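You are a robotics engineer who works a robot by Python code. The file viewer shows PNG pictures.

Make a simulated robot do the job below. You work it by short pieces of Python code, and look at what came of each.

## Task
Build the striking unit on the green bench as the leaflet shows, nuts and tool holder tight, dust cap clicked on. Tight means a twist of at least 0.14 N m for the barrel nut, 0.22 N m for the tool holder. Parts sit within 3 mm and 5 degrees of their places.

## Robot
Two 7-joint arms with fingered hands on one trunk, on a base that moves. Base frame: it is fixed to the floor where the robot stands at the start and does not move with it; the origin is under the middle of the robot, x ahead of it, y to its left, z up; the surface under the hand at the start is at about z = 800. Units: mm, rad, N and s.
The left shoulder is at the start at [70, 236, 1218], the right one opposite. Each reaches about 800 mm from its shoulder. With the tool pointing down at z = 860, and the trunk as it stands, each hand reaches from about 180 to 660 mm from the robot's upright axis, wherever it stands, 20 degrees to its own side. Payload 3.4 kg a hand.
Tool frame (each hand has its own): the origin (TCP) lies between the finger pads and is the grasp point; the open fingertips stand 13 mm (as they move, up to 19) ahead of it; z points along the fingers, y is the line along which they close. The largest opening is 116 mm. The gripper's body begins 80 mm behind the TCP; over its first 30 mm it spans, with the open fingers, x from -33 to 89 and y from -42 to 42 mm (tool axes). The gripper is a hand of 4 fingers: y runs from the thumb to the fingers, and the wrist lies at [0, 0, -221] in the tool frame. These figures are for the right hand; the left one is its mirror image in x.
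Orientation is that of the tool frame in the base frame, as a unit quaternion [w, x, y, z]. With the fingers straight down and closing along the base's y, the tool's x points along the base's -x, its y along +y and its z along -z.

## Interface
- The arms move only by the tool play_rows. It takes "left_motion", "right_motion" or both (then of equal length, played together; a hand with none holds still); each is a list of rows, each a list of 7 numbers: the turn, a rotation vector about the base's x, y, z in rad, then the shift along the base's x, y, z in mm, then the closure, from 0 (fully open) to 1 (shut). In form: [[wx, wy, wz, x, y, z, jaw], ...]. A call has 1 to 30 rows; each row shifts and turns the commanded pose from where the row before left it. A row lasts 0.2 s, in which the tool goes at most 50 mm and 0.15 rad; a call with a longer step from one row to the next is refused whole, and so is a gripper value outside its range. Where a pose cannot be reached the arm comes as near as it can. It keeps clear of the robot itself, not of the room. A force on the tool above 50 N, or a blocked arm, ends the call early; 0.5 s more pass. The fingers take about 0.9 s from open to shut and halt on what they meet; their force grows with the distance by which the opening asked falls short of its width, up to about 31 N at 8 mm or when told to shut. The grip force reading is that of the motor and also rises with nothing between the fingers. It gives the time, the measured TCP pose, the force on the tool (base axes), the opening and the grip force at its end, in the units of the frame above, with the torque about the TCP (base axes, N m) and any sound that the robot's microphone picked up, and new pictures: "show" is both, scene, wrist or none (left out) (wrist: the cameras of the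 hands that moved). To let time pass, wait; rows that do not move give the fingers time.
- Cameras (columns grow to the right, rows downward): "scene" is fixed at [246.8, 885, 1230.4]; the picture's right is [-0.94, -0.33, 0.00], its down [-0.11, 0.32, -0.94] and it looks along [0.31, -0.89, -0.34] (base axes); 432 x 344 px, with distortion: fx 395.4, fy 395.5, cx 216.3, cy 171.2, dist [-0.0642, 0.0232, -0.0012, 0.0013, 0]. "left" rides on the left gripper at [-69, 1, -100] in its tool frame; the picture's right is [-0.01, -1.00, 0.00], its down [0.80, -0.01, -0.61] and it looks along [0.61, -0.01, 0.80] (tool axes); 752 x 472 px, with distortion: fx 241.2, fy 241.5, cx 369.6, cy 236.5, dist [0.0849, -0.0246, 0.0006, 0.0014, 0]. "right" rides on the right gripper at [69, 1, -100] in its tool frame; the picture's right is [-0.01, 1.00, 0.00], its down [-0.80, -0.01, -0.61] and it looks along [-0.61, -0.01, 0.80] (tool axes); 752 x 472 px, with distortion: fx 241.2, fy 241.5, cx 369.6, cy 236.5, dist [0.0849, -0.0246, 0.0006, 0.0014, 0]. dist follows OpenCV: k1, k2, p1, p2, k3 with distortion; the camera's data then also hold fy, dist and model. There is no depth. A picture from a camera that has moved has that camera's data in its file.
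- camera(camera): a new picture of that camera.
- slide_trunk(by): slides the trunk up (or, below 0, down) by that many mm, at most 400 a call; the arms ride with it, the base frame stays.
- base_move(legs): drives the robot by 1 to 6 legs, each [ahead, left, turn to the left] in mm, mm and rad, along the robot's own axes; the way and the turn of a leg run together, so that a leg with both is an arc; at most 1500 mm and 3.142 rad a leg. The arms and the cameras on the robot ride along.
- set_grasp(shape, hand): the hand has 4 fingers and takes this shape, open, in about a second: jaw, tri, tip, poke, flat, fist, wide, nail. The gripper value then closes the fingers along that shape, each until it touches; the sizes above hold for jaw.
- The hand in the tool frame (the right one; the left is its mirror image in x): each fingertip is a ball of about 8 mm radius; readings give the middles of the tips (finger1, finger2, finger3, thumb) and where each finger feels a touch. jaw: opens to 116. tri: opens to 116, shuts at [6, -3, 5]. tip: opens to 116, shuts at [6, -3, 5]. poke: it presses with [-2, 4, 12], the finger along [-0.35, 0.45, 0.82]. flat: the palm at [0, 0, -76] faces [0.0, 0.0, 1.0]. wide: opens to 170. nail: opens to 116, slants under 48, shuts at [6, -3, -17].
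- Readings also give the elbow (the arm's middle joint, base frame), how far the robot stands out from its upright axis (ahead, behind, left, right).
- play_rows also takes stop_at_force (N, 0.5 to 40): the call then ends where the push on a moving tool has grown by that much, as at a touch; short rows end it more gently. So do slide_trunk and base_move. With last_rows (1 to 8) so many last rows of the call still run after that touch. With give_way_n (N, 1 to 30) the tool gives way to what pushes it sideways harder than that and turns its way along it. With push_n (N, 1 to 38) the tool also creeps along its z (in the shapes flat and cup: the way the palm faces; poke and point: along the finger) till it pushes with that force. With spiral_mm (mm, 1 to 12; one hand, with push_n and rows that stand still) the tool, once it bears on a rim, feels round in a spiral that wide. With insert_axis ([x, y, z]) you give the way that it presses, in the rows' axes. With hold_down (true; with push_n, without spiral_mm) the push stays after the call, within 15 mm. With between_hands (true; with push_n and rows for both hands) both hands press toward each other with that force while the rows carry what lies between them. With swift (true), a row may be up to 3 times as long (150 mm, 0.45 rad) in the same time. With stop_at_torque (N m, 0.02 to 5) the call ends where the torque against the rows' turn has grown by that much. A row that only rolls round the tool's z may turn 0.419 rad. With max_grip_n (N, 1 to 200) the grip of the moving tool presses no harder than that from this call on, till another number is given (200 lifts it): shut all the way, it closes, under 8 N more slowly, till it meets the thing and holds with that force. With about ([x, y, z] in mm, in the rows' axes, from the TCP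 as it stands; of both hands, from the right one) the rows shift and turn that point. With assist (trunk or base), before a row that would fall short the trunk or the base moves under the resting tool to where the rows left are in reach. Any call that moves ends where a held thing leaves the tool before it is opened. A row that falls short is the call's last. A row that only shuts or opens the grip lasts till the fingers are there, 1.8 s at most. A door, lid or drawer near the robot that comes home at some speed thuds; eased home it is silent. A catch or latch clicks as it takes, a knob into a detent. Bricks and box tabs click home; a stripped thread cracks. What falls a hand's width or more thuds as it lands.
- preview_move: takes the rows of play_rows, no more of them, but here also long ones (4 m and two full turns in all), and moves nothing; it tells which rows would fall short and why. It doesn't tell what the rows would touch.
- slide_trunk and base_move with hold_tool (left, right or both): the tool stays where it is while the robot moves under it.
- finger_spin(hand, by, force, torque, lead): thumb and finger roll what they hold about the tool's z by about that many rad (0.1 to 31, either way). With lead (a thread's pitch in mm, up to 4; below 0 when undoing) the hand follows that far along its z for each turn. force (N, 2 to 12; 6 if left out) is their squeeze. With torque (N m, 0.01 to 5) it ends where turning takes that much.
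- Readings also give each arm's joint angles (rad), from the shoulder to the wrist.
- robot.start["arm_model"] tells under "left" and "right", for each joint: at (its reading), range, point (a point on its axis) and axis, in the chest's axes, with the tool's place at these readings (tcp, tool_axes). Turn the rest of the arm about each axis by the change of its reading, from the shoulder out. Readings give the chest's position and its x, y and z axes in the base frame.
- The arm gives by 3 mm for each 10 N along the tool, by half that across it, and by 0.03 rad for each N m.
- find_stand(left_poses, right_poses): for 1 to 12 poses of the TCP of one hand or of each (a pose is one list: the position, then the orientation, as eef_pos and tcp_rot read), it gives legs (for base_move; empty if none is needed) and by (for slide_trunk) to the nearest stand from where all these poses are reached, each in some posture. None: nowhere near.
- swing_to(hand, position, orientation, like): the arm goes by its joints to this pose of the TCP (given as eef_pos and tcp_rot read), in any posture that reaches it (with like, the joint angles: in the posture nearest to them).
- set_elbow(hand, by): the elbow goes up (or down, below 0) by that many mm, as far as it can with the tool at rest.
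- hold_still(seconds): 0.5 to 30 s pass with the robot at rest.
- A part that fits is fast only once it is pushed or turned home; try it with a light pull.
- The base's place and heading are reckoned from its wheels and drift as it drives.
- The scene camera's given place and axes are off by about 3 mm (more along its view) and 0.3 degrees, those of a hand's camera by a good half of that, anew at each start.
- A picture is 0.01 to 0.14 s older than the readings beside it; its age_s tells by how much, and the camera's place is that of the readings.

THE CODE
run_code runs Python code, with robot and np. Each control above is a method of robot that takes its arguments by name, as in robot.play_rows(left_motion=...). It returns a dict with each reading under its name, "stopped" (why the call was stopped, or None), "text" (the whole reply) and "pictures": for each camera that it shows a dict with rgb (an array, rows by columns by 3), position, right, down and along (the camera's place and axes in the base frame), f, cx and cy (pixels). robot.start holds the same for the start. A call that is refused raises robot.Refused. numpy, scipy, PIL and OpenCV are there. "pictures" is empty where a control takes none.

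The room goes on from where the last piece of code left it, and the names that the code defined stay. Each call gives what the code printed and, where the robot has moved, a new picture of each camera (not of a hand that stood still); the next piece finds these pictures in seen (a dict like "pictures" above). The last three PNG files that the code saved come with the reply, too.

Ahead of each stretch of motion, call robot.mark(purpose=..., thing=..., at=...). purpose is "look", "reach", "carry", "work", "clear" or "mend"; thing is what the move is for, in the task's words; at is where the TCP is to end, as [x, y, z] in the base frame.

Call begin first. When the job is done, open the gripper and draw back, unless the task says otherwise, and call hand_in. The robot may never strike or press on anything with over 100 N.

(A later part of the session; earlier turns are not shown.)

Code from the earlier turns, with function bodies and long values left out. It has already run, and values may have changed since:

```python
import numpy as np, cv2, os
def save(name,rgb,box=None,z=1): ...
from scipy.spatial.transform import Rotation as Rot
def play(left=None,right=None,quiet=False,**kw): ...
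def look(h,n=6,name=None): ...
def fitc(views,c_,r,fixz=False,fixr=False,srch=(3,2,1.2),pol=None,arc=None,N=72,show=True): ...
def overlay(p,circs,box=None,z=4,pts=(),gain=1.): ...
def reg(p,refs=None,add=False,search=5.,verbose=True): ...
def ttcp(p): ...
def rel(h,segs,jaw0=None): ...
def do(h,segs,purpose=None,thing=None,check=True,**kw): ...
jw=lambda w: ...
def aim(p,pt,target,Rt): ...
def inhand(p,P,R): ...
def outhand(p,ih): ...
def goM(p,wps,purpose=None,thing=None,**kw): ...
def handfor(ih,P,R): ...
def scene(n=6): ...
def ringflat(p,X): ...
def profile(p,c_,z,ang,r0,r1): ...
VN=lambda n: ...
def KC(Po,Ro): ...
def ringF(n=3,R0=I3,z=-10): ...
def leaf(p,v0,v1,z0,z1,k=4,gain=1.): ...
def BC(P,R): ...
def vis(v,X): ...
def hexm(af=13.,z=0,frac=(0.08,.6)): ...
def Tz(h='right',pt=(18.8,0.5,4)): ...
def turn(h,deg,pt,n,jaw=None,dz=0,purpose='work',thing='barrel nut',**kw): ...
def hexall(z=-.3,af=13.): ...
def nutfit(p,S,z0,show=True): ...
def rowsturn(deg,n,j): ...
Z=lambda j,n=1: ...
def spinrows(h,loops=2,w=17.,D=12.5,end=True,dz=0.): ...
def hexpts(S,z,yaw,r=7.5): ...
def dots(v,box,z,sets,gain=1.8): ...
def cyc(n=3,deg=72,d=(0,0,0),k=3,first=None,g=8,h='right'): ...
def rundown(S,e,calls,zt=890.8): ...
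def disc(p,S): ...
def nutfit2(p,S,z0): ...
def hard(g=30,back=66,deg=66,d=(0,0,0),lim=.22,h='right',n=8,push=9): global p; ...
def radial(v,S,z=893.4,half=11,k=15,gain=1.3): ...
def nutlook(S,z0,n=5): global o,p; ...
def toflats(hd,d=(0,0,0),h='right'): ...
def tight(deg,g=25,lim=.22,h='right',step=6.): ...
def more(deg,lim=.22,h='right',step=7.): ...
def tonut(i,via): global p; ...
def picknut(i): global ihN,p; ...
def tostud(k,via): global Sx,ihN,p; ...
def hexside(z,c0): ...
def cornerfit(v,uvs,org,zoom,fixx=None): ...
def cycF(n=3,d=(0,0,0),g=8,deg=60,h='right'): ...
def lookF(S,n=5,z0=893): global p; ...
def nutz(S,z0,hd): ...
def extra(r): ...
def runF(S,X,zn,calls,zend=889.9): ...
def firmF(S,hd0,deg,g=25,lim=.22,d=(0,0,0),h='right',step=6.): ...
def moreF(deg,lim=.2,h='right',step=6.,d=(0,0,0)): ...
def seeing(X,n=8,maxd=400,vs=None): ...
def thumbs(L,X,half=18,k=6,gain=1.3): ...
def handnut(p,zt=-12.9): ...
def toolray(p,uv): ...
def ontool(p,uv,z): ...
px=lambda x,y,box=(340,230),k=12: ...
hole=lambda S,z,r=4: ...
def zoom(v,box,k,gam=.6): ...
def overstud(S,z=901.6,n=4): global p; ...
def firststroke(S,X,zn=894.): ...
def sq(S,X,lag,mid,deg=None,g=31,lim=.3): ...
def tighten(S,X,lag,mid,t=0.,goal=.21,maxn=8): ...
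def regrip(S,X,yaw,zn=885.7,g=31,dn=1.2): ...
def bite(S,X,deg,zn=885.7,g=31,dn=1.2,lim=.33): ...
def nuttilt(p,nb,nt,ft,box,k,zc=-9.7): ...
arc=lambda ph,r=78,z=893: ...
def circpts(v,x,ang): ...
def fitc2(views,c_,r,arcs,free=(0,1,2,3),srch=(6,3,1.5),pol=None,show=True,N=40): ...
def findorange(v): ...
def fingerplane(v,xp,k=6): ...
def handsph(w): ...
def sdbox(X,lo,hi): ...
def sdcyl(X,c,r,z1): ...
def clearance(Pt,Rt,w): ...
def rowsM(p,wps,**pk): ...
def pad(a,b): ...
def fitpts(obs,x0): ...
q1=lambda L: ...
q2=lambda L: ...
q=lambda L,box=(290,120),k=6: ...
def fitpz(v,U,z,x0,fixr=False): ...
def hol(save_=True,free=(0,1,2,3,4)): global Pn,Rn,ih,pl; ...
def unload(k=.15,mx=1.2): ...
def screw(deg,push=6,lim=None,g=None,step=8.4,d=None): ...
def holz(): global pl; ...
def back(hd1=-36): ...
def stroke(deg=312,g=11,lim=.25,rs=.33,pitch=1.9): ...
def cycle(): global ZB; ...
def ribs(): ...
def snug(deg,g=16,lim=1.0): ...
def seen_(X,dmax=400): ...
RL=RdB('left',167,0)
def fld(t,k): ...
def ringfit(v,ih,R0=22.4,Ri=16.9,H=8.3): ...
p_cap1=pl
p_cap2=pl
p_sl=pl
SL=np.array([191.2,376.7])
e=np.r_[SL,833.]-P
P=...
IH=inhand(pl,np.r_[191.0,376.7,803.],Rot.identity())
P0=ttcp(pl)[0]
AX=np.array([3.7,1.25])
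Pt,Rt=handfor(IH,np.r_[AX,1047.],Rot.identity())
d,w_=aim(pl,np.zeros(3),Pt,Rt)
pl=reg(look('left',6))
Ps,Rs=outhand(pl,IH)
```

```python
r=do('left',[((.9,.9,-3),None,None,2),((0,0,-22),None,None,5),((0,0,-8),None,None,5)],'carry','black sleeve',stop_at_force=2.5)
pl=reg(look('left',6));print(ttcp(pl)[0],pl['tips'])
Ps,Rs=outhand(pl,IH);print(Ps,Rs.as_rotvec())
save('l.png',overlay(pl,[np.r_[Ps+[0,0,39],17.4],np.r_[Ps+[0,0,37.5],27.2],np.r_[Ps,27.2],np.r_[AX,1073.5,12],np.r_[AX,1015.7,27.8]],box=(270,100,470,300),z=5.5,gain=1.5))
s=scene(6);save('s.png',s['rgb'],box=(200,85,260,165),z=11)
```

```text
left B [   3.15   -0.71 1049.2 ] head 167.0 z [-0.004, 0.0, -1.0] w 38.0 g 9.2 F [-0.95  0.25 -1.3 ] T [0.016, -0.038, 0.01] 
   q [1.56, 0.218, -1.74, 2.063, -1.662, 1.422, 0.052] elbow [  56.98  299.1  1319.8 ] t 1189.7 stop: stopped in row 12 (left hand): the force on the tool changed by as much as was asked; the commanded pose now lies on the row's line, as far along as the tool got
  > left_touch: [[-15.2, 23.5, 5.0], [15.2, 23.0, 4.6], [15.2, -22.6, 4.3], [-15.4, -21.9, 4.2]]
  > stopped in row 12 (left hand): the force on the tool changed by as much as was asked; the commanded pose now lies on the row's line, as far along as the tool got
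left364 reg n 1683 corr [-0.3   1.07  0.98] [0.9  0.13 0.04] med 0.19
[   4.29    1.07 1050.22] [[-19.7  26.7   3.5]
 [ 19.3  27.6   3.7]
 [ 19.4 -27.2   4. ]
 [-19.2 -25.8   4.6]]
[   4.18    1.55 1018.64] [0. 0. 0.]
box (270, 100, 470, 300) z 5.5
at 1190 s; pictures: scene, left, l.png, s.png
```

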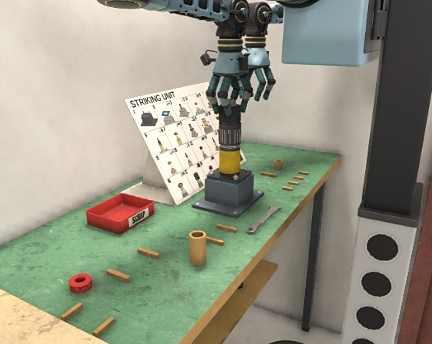

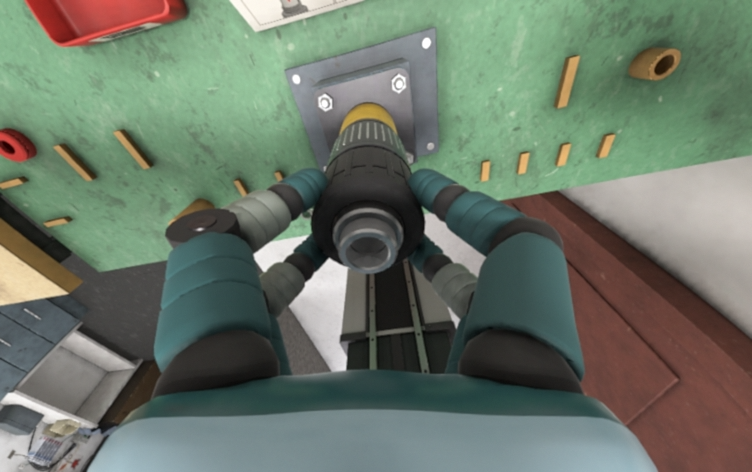

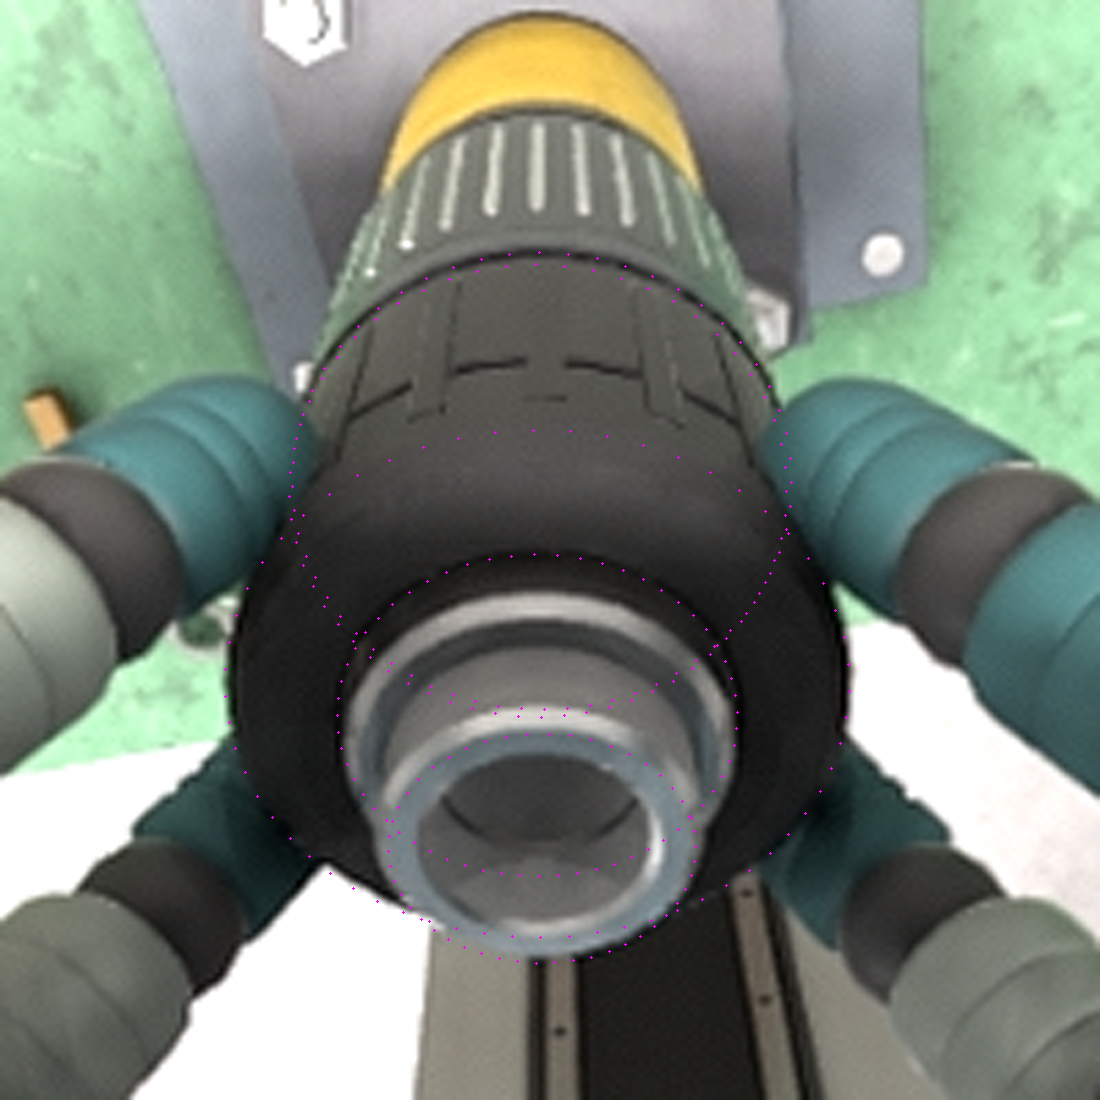

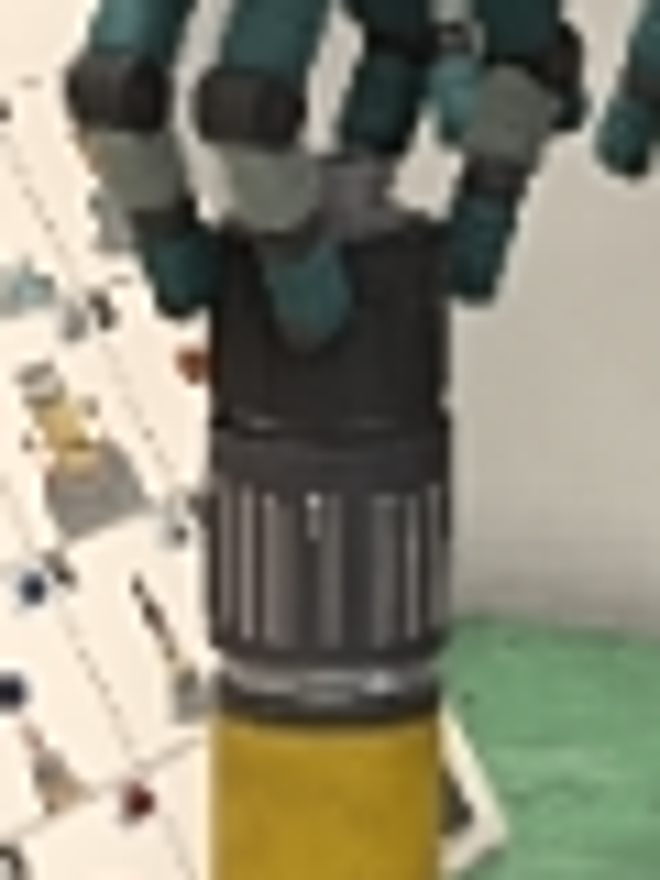

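```python
r=do('left',[((0,0,-.8),None,None,1),((0,0,0),None,jw(56),3),((1,3,47),None,None,4)],'clear','black sleeve')
pl=reg(look('left',6));print(ttcp(pl)[0]);p_sl_done=pl
x=fitc([pl],(*AX,1056.5),17.5,fixr=True,srch=(2,1.5,1.2),arc=(180,100))
xo=fitc([pl],(*AX,1055),27.25,fixr=True,srch=(3,2,1.2),arc=(0,100))
xt=fitc([pl],(*AX,1073.5),12,fixz=True,srch=(2,1.5,1.2))
save('l.png',overlay(pl,[np.r_[AX,1056.5,17.5],np.r_[AX,1055,27.25],np.r_[AX,1017.5,27.25],np.r_[AX,1073.5,12]],box=(310,110,440,240),z=8,gain=1.3))
s=scene(6);save('s.png',s['rgb'],box=(200,85,260,165),z=11)
```

```text
left B [   3.69    1.   1095.3 ] head 167.0 z [-0.004, 0.0, -1.0] w 55.0 g 0.0 F [ 0.51 -0.02 -0.2 ] T [-0.007, -0.021, 0.0] 
   q [1.627, 0.241, -1.639, 2.089, -1.55, 1.494, 0.045] elbow [  53.69  303.13 1339.4 ] t 1192.5 stop: None
left365 reg n 1849 corr [ 0.86  0.78 -0.42] [ 0.68 -1.57 -1.52] med 0.2
[   4.87    3.69 1095.99]
c [   3.17    1.6  1054.79] dia 35.00 n 70 med 0.29
c [   4.28    1.33 1056.27] dia 54.50 n 67 med 0.10
c [   3.67    1.42 1073.5 ] dia 24.35 n 69 med 0.27
box (310, 110, 440, 240) z 8
at 1192 s; pictures: scene, left, l.png, s.png
```

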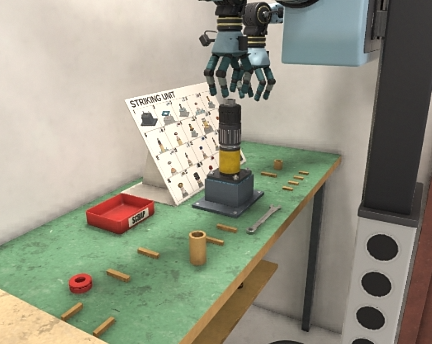

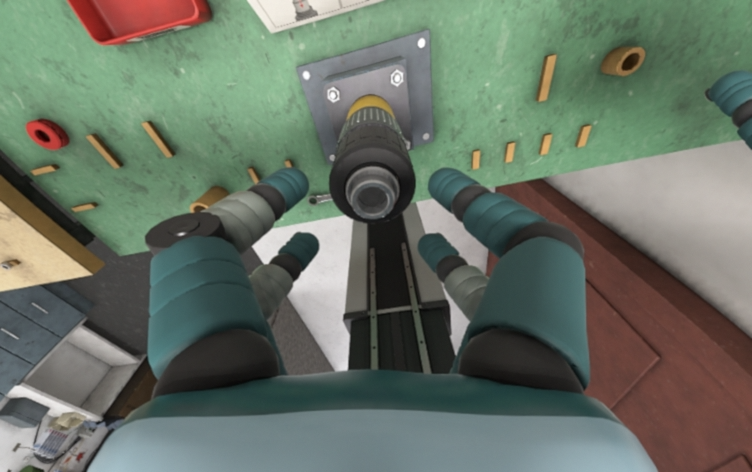

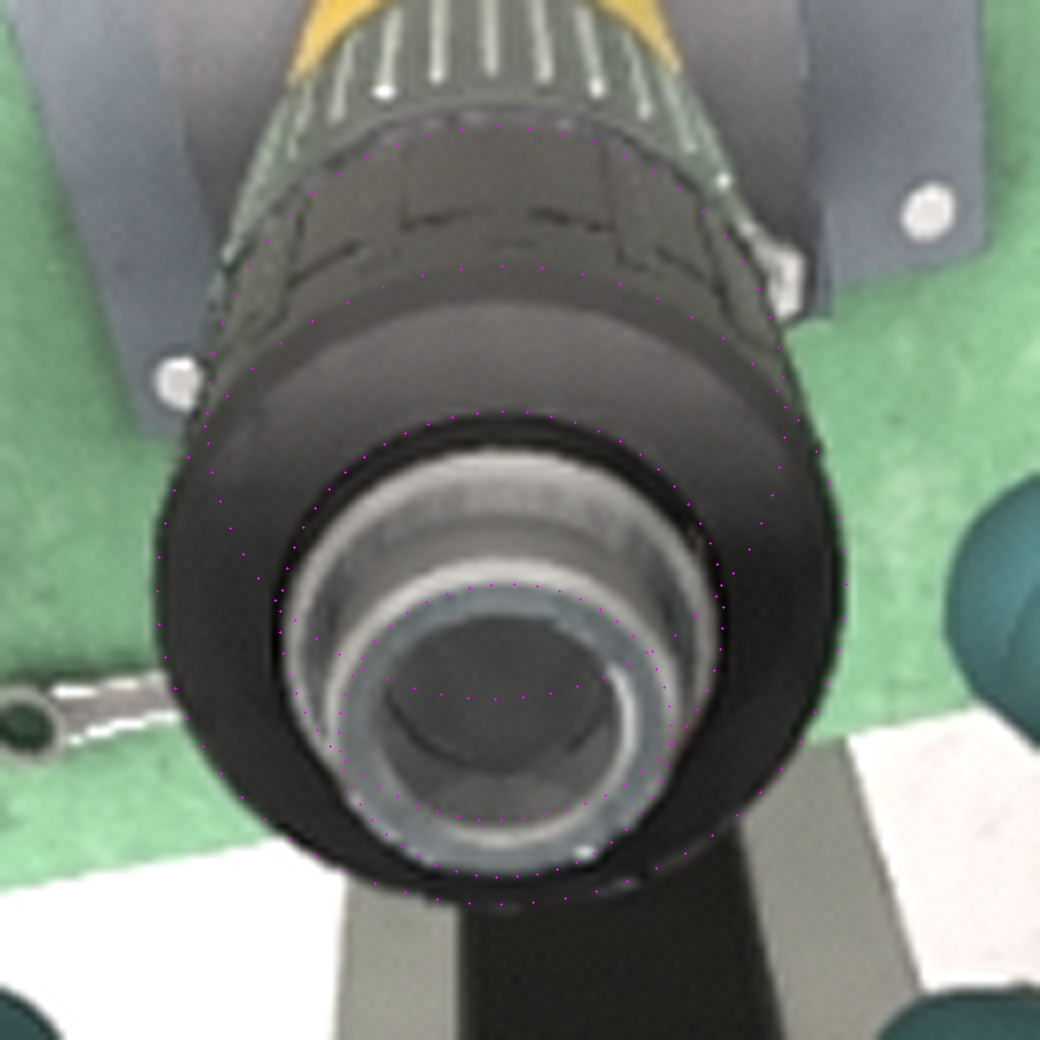

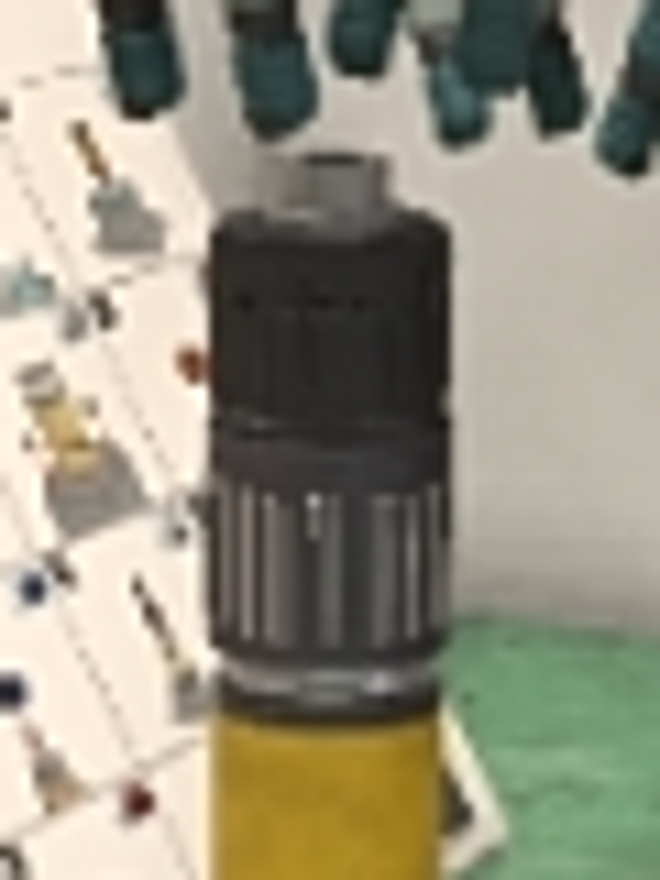

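```python
CP=np.array([63.4,464.5])
r=goM(pl,[((30,90,1090),RL,jw(54)),((58,340,945),RL,jw(50)),((63,450,868),RL,jw(48)),((*CP,848),RL,jw(48))],'reach','dust cap',pk=dict(step=45))
pl=reg(look('left',6));print(ttcp(pl)[0]);p_cp=pl
xi=fitc([pl,p_cap1,p_cap2,p_sl],(*CP,818.5),9,srch=(2,1.5,1.2))
xo=fitc([pl],(*CP,817.5),19.7,fixz=True,srch=(3,2,1.2),arc=(0,95))
xb=fitc([pl],(*CP,803.5),19.7,fixz=True,srch=(2,1.5,1.2),arc=(180,70))
save('l.png',overlay(pl,[xi,xo,xb],box=(320,130,420,240),z=9))
```

```text
left B [ 62.17 465.25 849.2 ] head 167.0 z [-0.002, -0.002, -1.0] w 50.0 g 0.0 F [0.45 0.38 1.2 ] T [0.018, 0.013, 0.03] 
   q [1.295, 1.361, -2.103, 1.693, -1.772, 0.787, -1.368] elbow [-142.29  526.45 1288.4 ] t 1196.5 stop: None
left366 reg n 472 corr [-0.03 -0.91  0.67] [ 0.94 -1.43 -1.63] med 0.24
[ 61.61 464.69 850.17]
c [ 63.55 463.77 818.24] dia 17.52 n 288 med 0.11
c [ 63.56 463.72 817.5 ] dia 39.26 n 72 med 0.18
c [ 63.87 463.75 803.5 ] dia 38.99 n 72 med 0.10
box (320, 130, 420, 240) z 9
at 1196 s; pictures: scene, left, l.png
```

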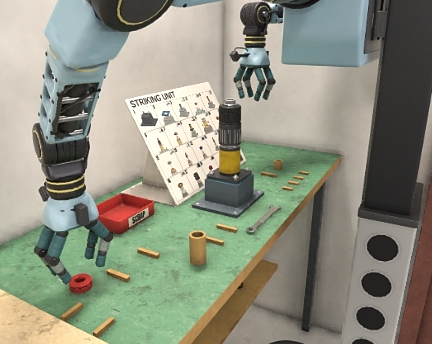

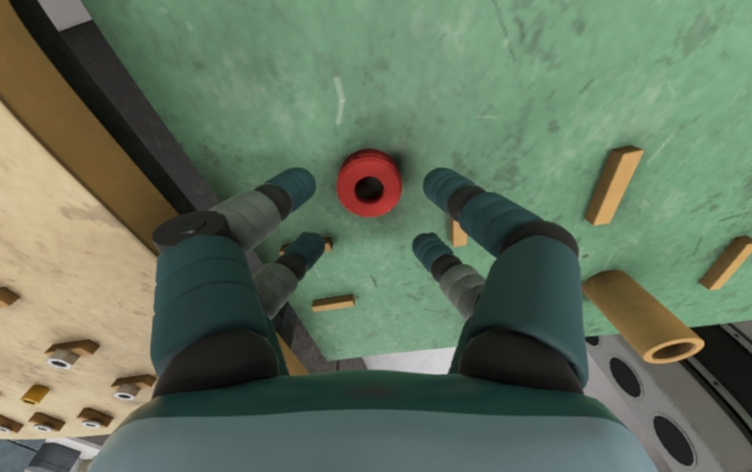

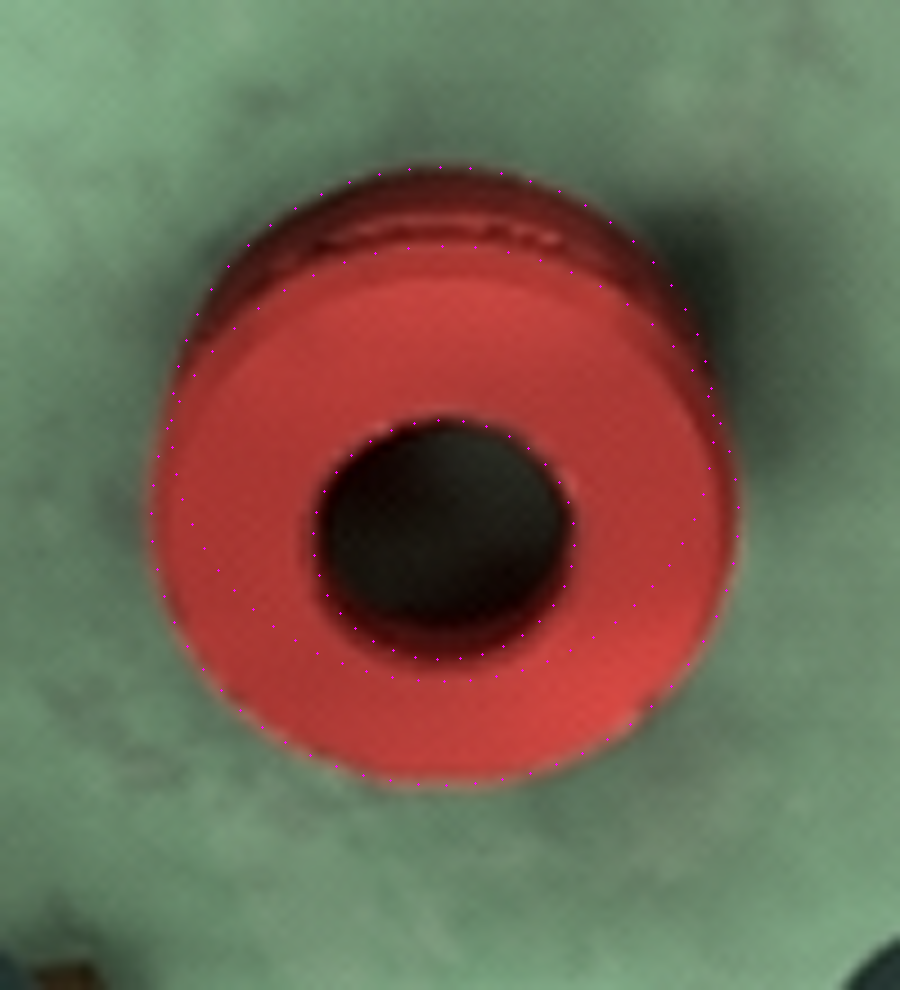

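```python
CP=np.array([63.6,463.75])
d,w_=aim(pl,np.zeros(3),np.r_[CP,817.],RL);print(d,w_)
r=do('left',[(d,w_,jw(39),5)],'reach','dust cap',max_grip_n=9)
pl=reg(look('left',6));P,R=ttcp(pl);print(P,pl['tips'])
tp=P+R.apply(pl['tips']);print(tp.round(1),tp.mean(0),CP)
save('l.png',overlay(pl,[np.r_[CP,817,19.6],np.r_[CP,818.4,8.8],np.r_[CP,803,19.6]],box=(260,130,490,320),z=5,pts=tp))
```

```text
[  1.99  -0.94 -33.17] [ 0. -0.  0.]
left B [ 64.15 463.03 815.9 ] head 166.9 z [0.002, -0.0, -1.0] w 39.5 g 0.1 F [ 0.97 -0.35  0.  ] T [-0.008, -0.011, -0.01] 
   q [1.213, 1.26, -2.114, 1.585, -1.759, 0.695, -1.353] elbow [-119.97  516.18 1276.3 ] t 1198.0 stop: None
left367 reg n 270 corr [-0.72 -2.37  0.21] [-0.13 -0.73 -2.  ] med 0.36
[ 64.28 462.2  817.41] [[-18.7  26.8   4.8]
 [ 18.9  27.7   5.1]
 [ 18.7 -26.6   3.8]
 [-19.1 -28.6   3.9]]
[[ 88.6 484.1 812.7]
 [ 52.2 493.5 812.4]
 [ 40.  440.5 813.5]
 [ 76.4 430.  813.5]] [ 64.3  462.03 813.01] [ 63.6  463.75]
box (260, 130, 490, 320) z 5
at 1198 s; pictures: scene, left, l.png
```

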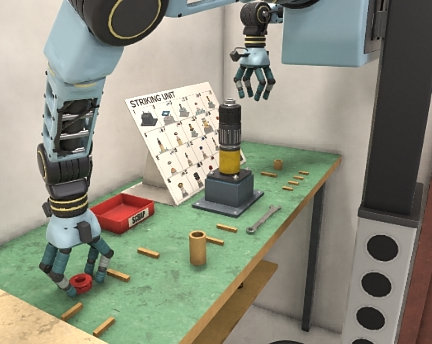

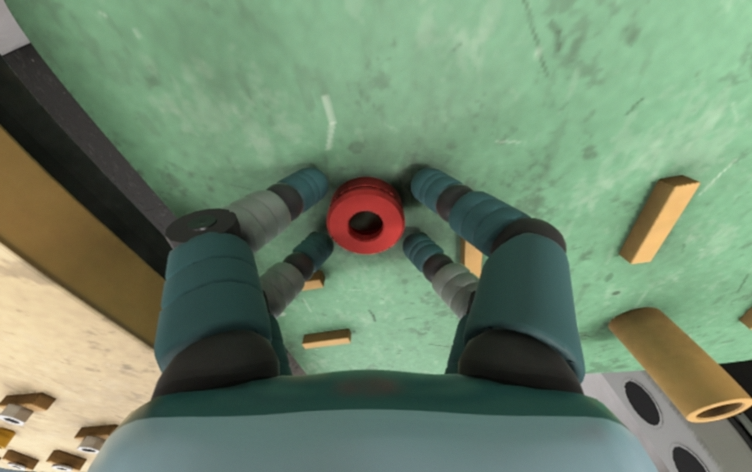

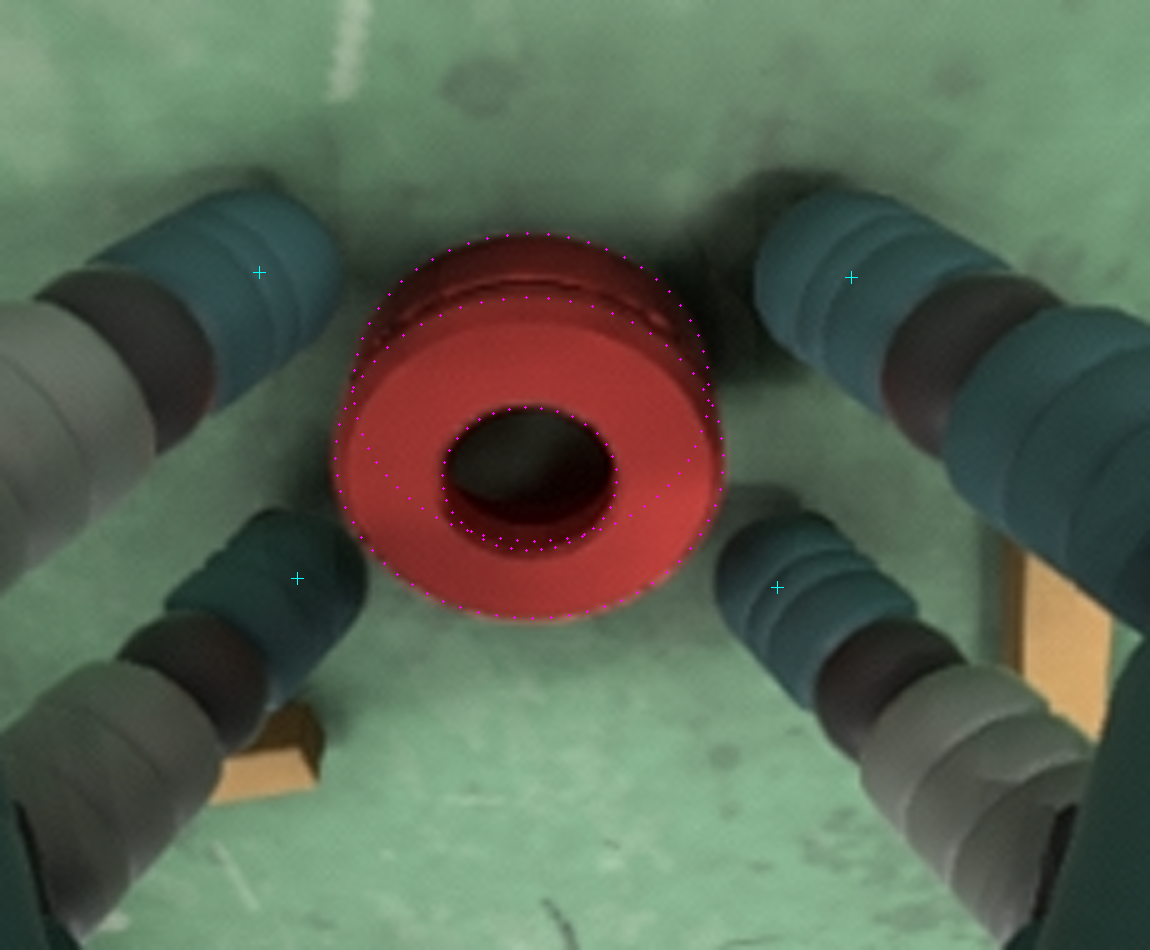

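```python
r=play(left=rel('left',[((-.7,1.6,-1.2),None,None,1)])+Z(1.,9),max_grip_n=5)
pl=reg(look('left',6));P,R=ttcp(pl);print(P,pl['tips'])
tp=P+R.apply(pl['tips']);print(tp.round(1),tp.mean(0),CP)
xi=fitc([pl],(*CP,818.4),8.8,fixz=True,srch=(3,2,1.2),arc=(180,100))
xo=fitc([pl],(*CP,817.),19.7,fixz=True,srch=(3,2,1.2),arc=(0,100))
save('l.png',overlay(pl,[np.r_[CP,817,19.6],np.r_[CP,818.4,8.8],np.r_[CP,803,19.6]],box=(260,130,490,320),z=5,pts=tp))
```

```text
left B [ 63.07 464.08 814.6 ] head 166.9 z [0.002, -0.0, -1.0] w 21.9 g 5.2 F [-0.79 -0.13  0.7 ] T [-0.02, -0.003, -0.01] 
   q [1.21, 1.26, -2.114, 1.58, -1.756, 0.689, -1.36] elbow [-119.97  516.18 1276.3 ] t 1200.9 stop: None
  > left_touch: [[-14.1, 12.6, 3.6], [15.7, 13.0, 4.5], [13.6, -13.9, 3.8], [-14.0, -14.0, 3.2]]
left368 reg n 300 corr [-0.54 -1.47  1.11] [ 1.01 -0.83 -1.56] med 0.34
[ 63.82 463.72 816.08] [[-18.4  15.7   4.2]
 [ 20.   18.8   4.2]
 [ 19.4 -19.2   3. ]
 [-18.9 -16.8   4. ]]
[[ 85.3 474.8 811.9]
 [ 48.6 486.6 811.9]
 [ 40.6 449.4 813. ]
 [ 78.4 443.1 812.1]] [ 63.23 463.48 812.23] [ 63.6  463.75]
c [ 63.3  463.31 818.4 ] dia 17.69 n 72 med 0.12
c [ 63.37 463.2  817.  ] dia 39.88 n 72 med 0.20
box (260, 130, 490, 320) z 5
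at 1201 s; pictures: scene, left, l.png
```

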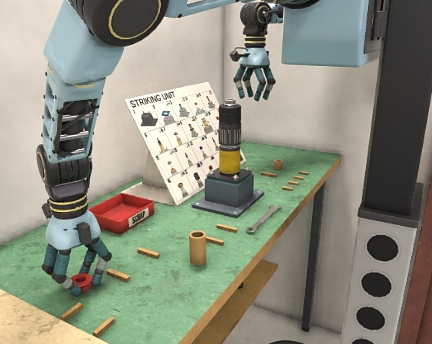

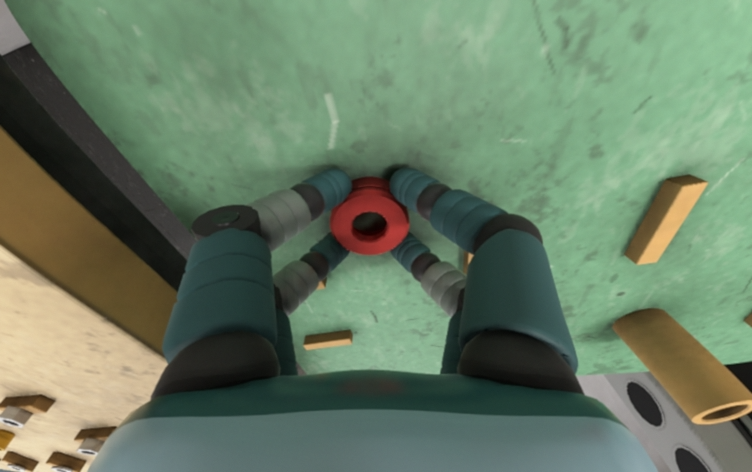

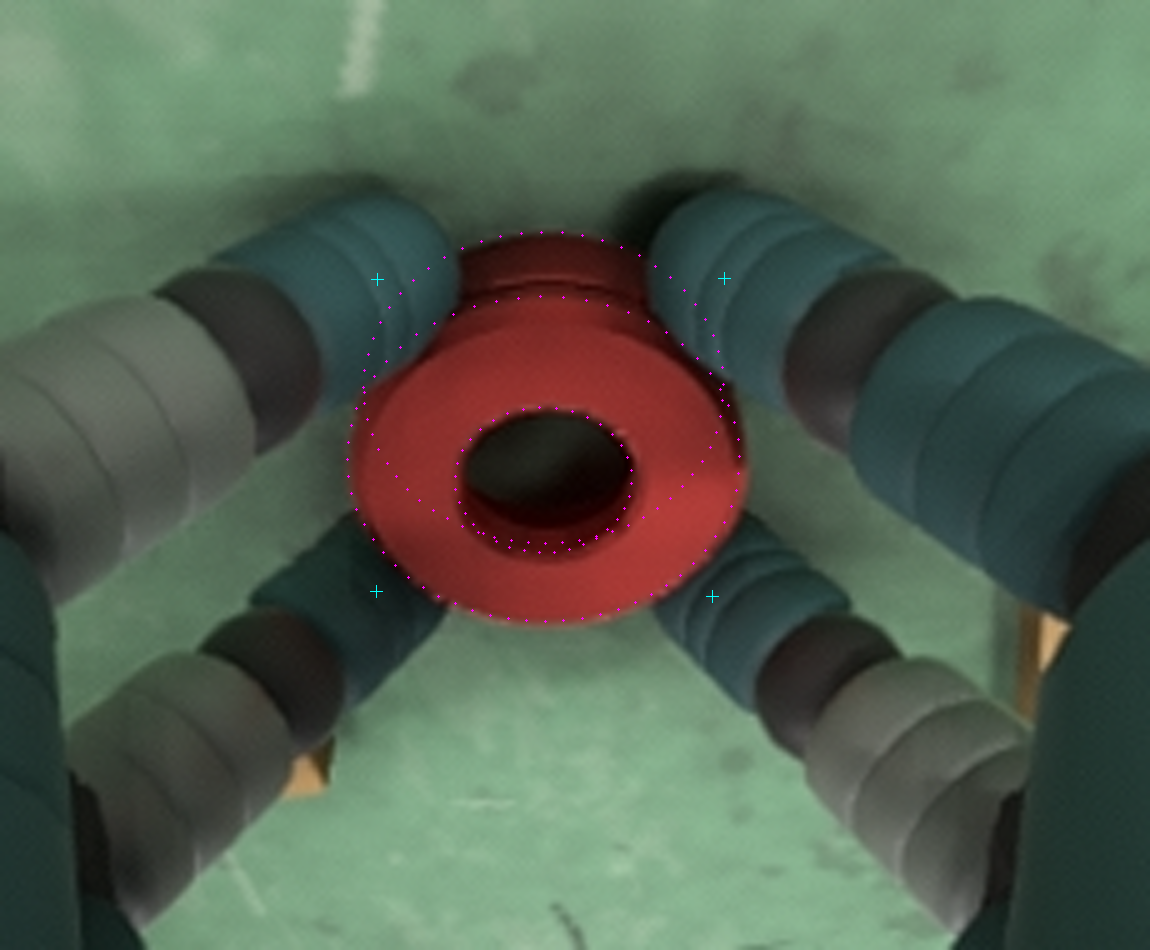

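```python
p_cpg=pl
IH=inhand(pl,np.r_[63.35,463.3,803.],Rot.identity());print(IH[0])
def capfit(v,ih):
    Ps,Rs=outhand(v,ih)
    x=fitc([v],Ps+[0,0,14.],19.8,fixr=True,srch=(2,1.5,1.2),arc=(0,100),show=False)
    y=fitc([v],Ps+[0,0,15.4],8.85,fixr=True,fixz=True,srch=(2,1.5,1.2),arc=(180,100),show=False)
    Pt,Rt=ttcp(v);return Rt.inv().apply(x[:3]-Pt).round(2),Rt.inv().apply(y[:3]-Pt).round(2)
print(capfit(pl,IH))
r=do('left',[((-1,-10,24),None,None,5)],'carry','dust cap')
pl=reg(look('left',6));print(ttcp(pl)[0],pl['tips'],capfit(pl,IH))
Ps,Rs=outhand(pl,IH)
save('l.png',overlay(pl,[np.r_[Ps+[0,0,14],19.7],np.r_[Ps+[0,0,15.4],8.8],np.r_[Ps,19.6]],box=(260,130,490,320),z=5))
```

```text
[ 0.38 -0.55 13.08]
(array([-0.15, -0.6 , -1.59]), array([ 0.41, -0.52, -2.32]))
left B [ 61.79 454.45 837.8 ] head 166.9 z [0.002, -0.0, -1.0] w 22.1 g 4.3 F [ 0.43 -0.13  0.1 ] T [0.015, 0.033, 0.01] 
   q [1.257, 1.323, -2.094, 1.688, -1.81, 0.764, -1.311] elbow [-134.19  526.45 1284.3 ] t 1202.5 stop: None
  > left_touch: [[-14.4, 12.7, 4.2], [15.6, 13.1, 4.6], [13.9, -15.7, 4.4], [-14.2, -14.2, 4.0]]
left369 reg n 380 corr [-0.49 -0.81  0.25] [ 2.47 -2.43 -1.97] med 0.29
[ 62.51 453.32 839.62] [[-18.4  15.7   4.2]
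 [ 20.   18.8   4.2]
 [ 19.4 -19.2   3. ]
 [-18.2 -17.1   3.6]] (array([ 0.16, -0.35, -1.01]), array([ 0.26, -0.32, -2.32]))
box (260, 130, 490, 320) z 5
at 1203 s; pictures: scene, left, l.png
```

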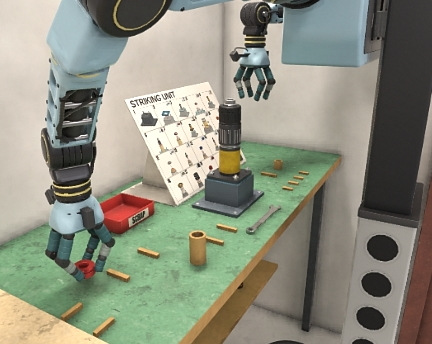

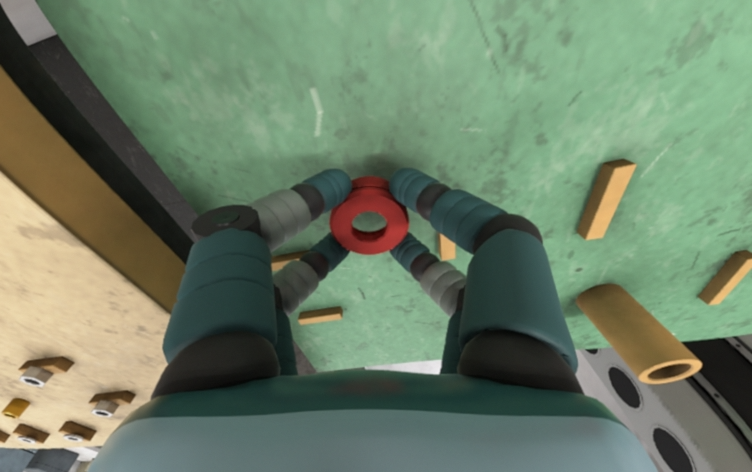

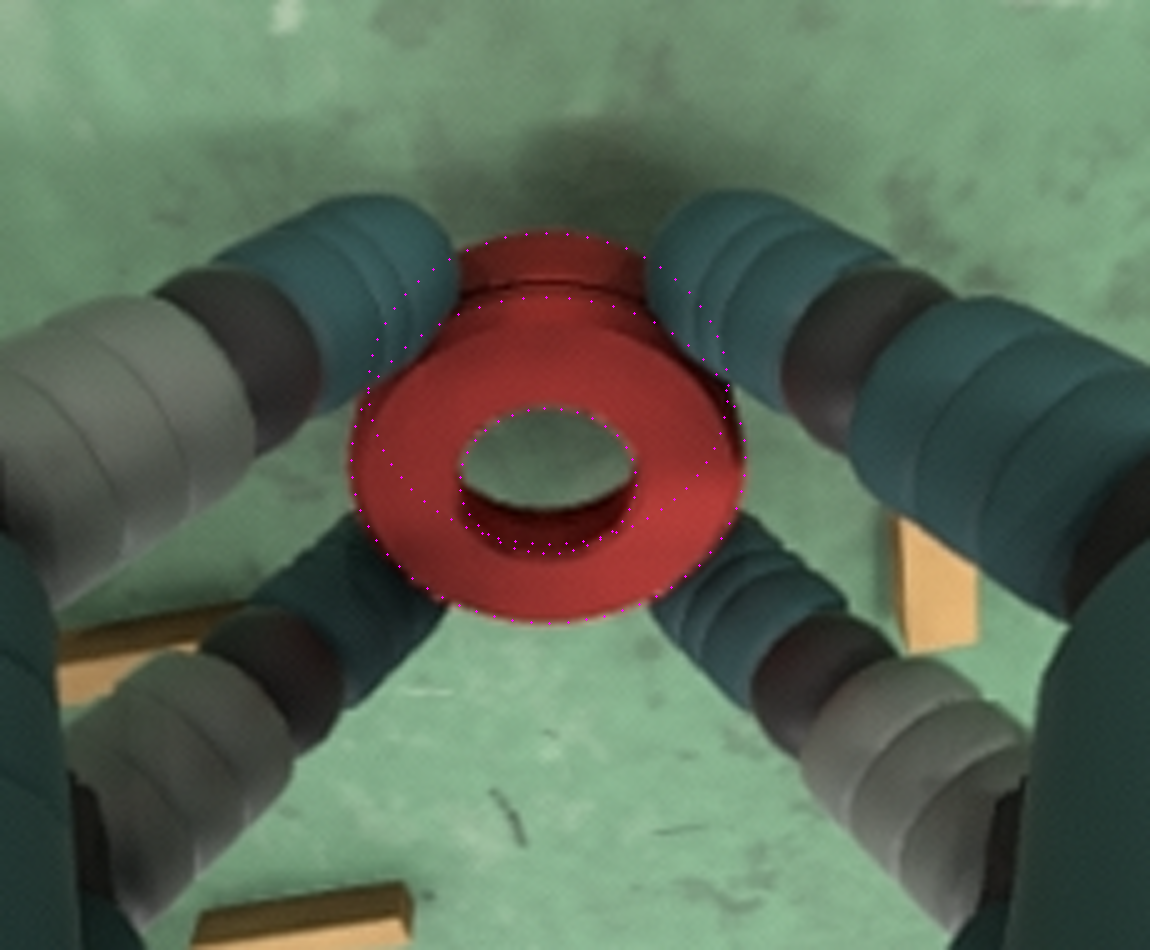

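```python
p_cp2=pl;AX=np.array([3.7,1.35])
IH=(np.array([.3,-.35,13.1]),IH[1])
Pt,Rt=handfor(IH,np.r_[AX,1081.],Rot.identity());print(Pt)
r=goM(pl,[((50,310,905),RL),((28,130,1066),RL),((10,55,1098),RL),(Pt,Rt)],'carry','dust cap',pk=dict(step=24))
pl=reg(look('left',6));print(ttcp(pl)[0],pl['tips'],capfit(pl,IH))
Ps,Rs=outhand(pl,IH);print(Ps,Rs.as_rotvec())
save('l.png',overlay(pl,[np.r_[Ps+[0,0,14],19.7],np.r_[Ps+[0,0,15.4],8.8],np.r_[Ps,19.6],np.r_[AX,1055,27.25],np.r_[AX,1056.5,17.5]],box=(280,110,460,280),z=6))
```

```text
[   4.04    1.6  1094.1 ]
left B [   3.11    3.95 1092.9 ] head 166.9 z [0.004, -0.002, -1.0] w 22.4 g 5.2 F [ 0.13 -0.79 -0.1 ] T [0.002, -0.01, 0.03] 
   q [1.627, 0.244, -1.635, 2.096, -1.555, 1.501, 0.051] elbow [  53.96  303.98 1336.8 ] t 1208.8 stop: None
  > left_touch: [[-13.8, 13.1, 4.0], [16.1, 13.5, 3.6], [13.4, -15.5, 2.2], [-14.5, -13.3, 4.4]]
left370 reg n 1921 corr [ 0.97  1.36 -0.27] [ 0.45 -0.56 -1.04] med 0.2
[   4.51    5.28 1093.47] [[-19.   15.4   3.5]
 [ 20.   18.8   4.2]
 [ 19.  -18.3   3.6]
 [-18.2 -17.1   3.6]] (array([ 0.25,  0.12, -1.34]), array([ 0.02,  0.3 , -2.3 ]))
[   4.18    5.   1080.37] [-0. -0.  0.]
box (280, 110, 460, 280) z 6
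at 1209 s; pictures: scene, left, l.png
```

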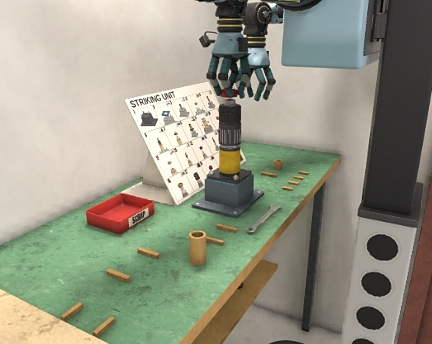

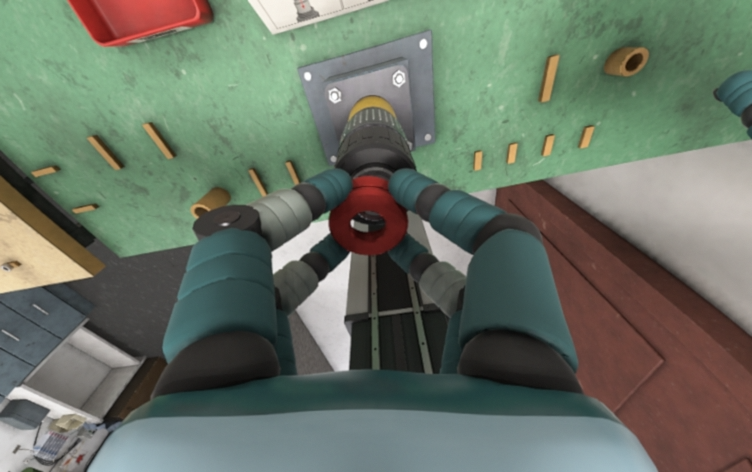

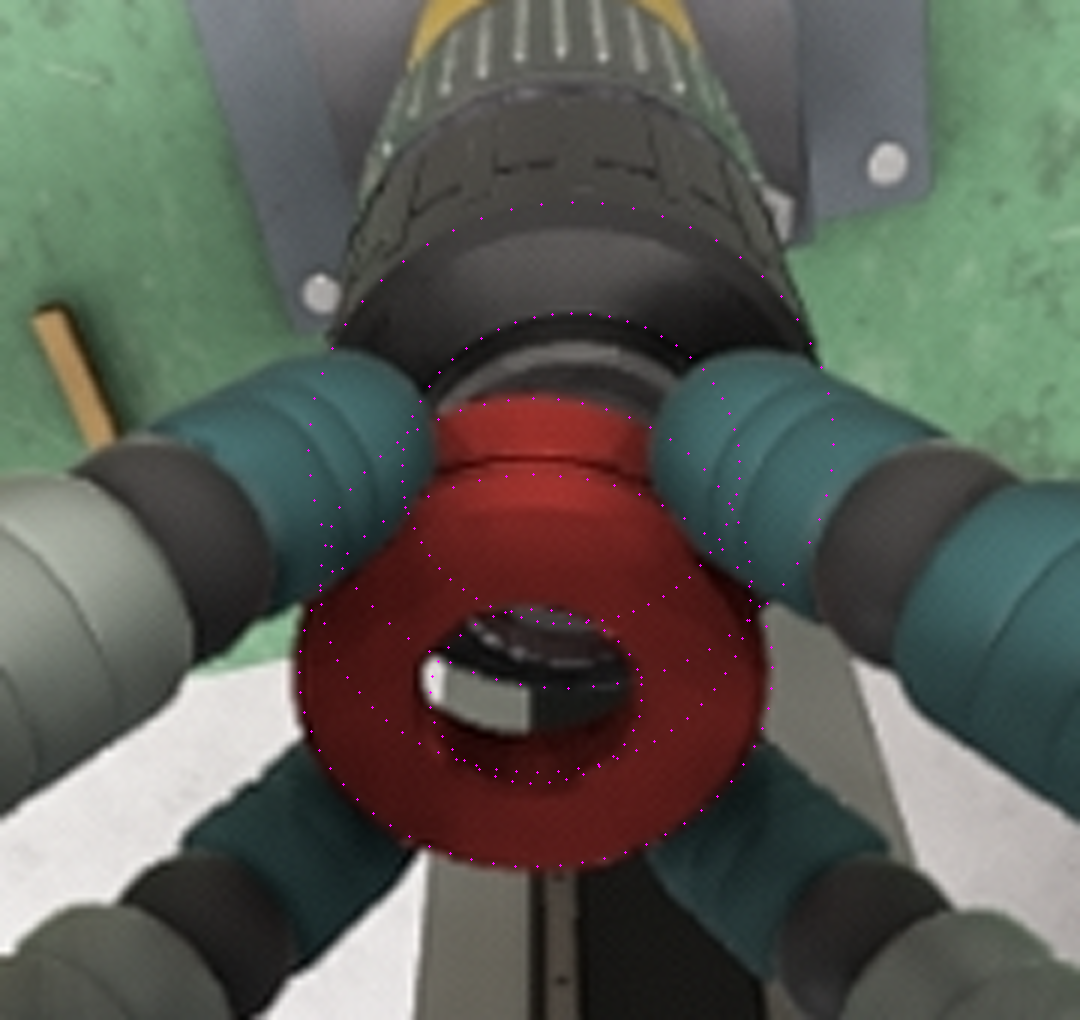

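```python
IH=(np.array([.15,.2,13.1]),IH[1])
Pt,Rt=handfor(IH,np.r_[AX,1076.],Rot.identity())
d,w_=aim(pl,np.zeros(3),Pt,Rt);print(d,w_)
r=do('left',[(d,w_,None,3)],'carry','dust cap')
pl=reg(look('left',6));print(ttcp(pl)[0],pl['tips'],capfit(pl,IH))
Ps,Rs=outhand(pl,IH);print(Ps,Rs.as_rotvec())
save('l.png',overlay(pl,[np.r_[Ps+[0,0,14],19.7],np.r_[Ps+[0,0,15.4],8.8],np.r_[Ps,19.6],np.r_[AX,1055,27.25],np.r_[AX,1056.5,17.5]],box=(280,110,460,280),z=6))
save('a.png',overlay(p_cp2,[np.r_[outhand(p_cp2,IH)[0],r_] for r_ in (12,14,16)]+[np.r_[outhand(p_cp2,IH)[0]+[0,0,10.4],8.8]],box=(335,190,405,255),z=12,gain=1.8))
```

```text
[-0.74 -4.18 -4.38] [ 0.  0. -0.]
left B [   4.67   -0.67 1088.3 ] head 166.9 z [0.004, -0.0, -1.0] w 22.1 g 4.9 F [0.   0.61 0.5 ] T [0.002, -0.01, 0.01] 
   q [1.621, 0.227, -1.642, 2.08, -1.562, 1.496, 0.052] elbow [  56.66  297.93 1335.1 ] t 1209.8 stop: None
  > left_touch: [[-13.6, 13.5, 2.6], [16.7, 13.4, 4.1], [13.7, -14.7, 2.5], [-15.1, -13.0, 3.9]]
left371 reg n 1914 corr [0.72 1.15 0.08] [ 0.77 -1.78 -1.67] med 0.19
[   5.07    1.23 1090.16] [[-19.   15.4   3.5]
 [ 20.   18.8   4.2]
 [ 19.  -18.3   3.6]
 [-18.2 -17.1   3.6]] (array([ 0.19,  0.2 , -1.18]), array([ 0.19,  0.32, -2.3 ]))
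[   5.03    1.49 1077.06] [ 0. -0.  0.]
box (280, 110, 460, 280) z 6
box (335, 190, 405, 255) z 12
at 1210 s; pictures: scene, left, l.png, a.png
```

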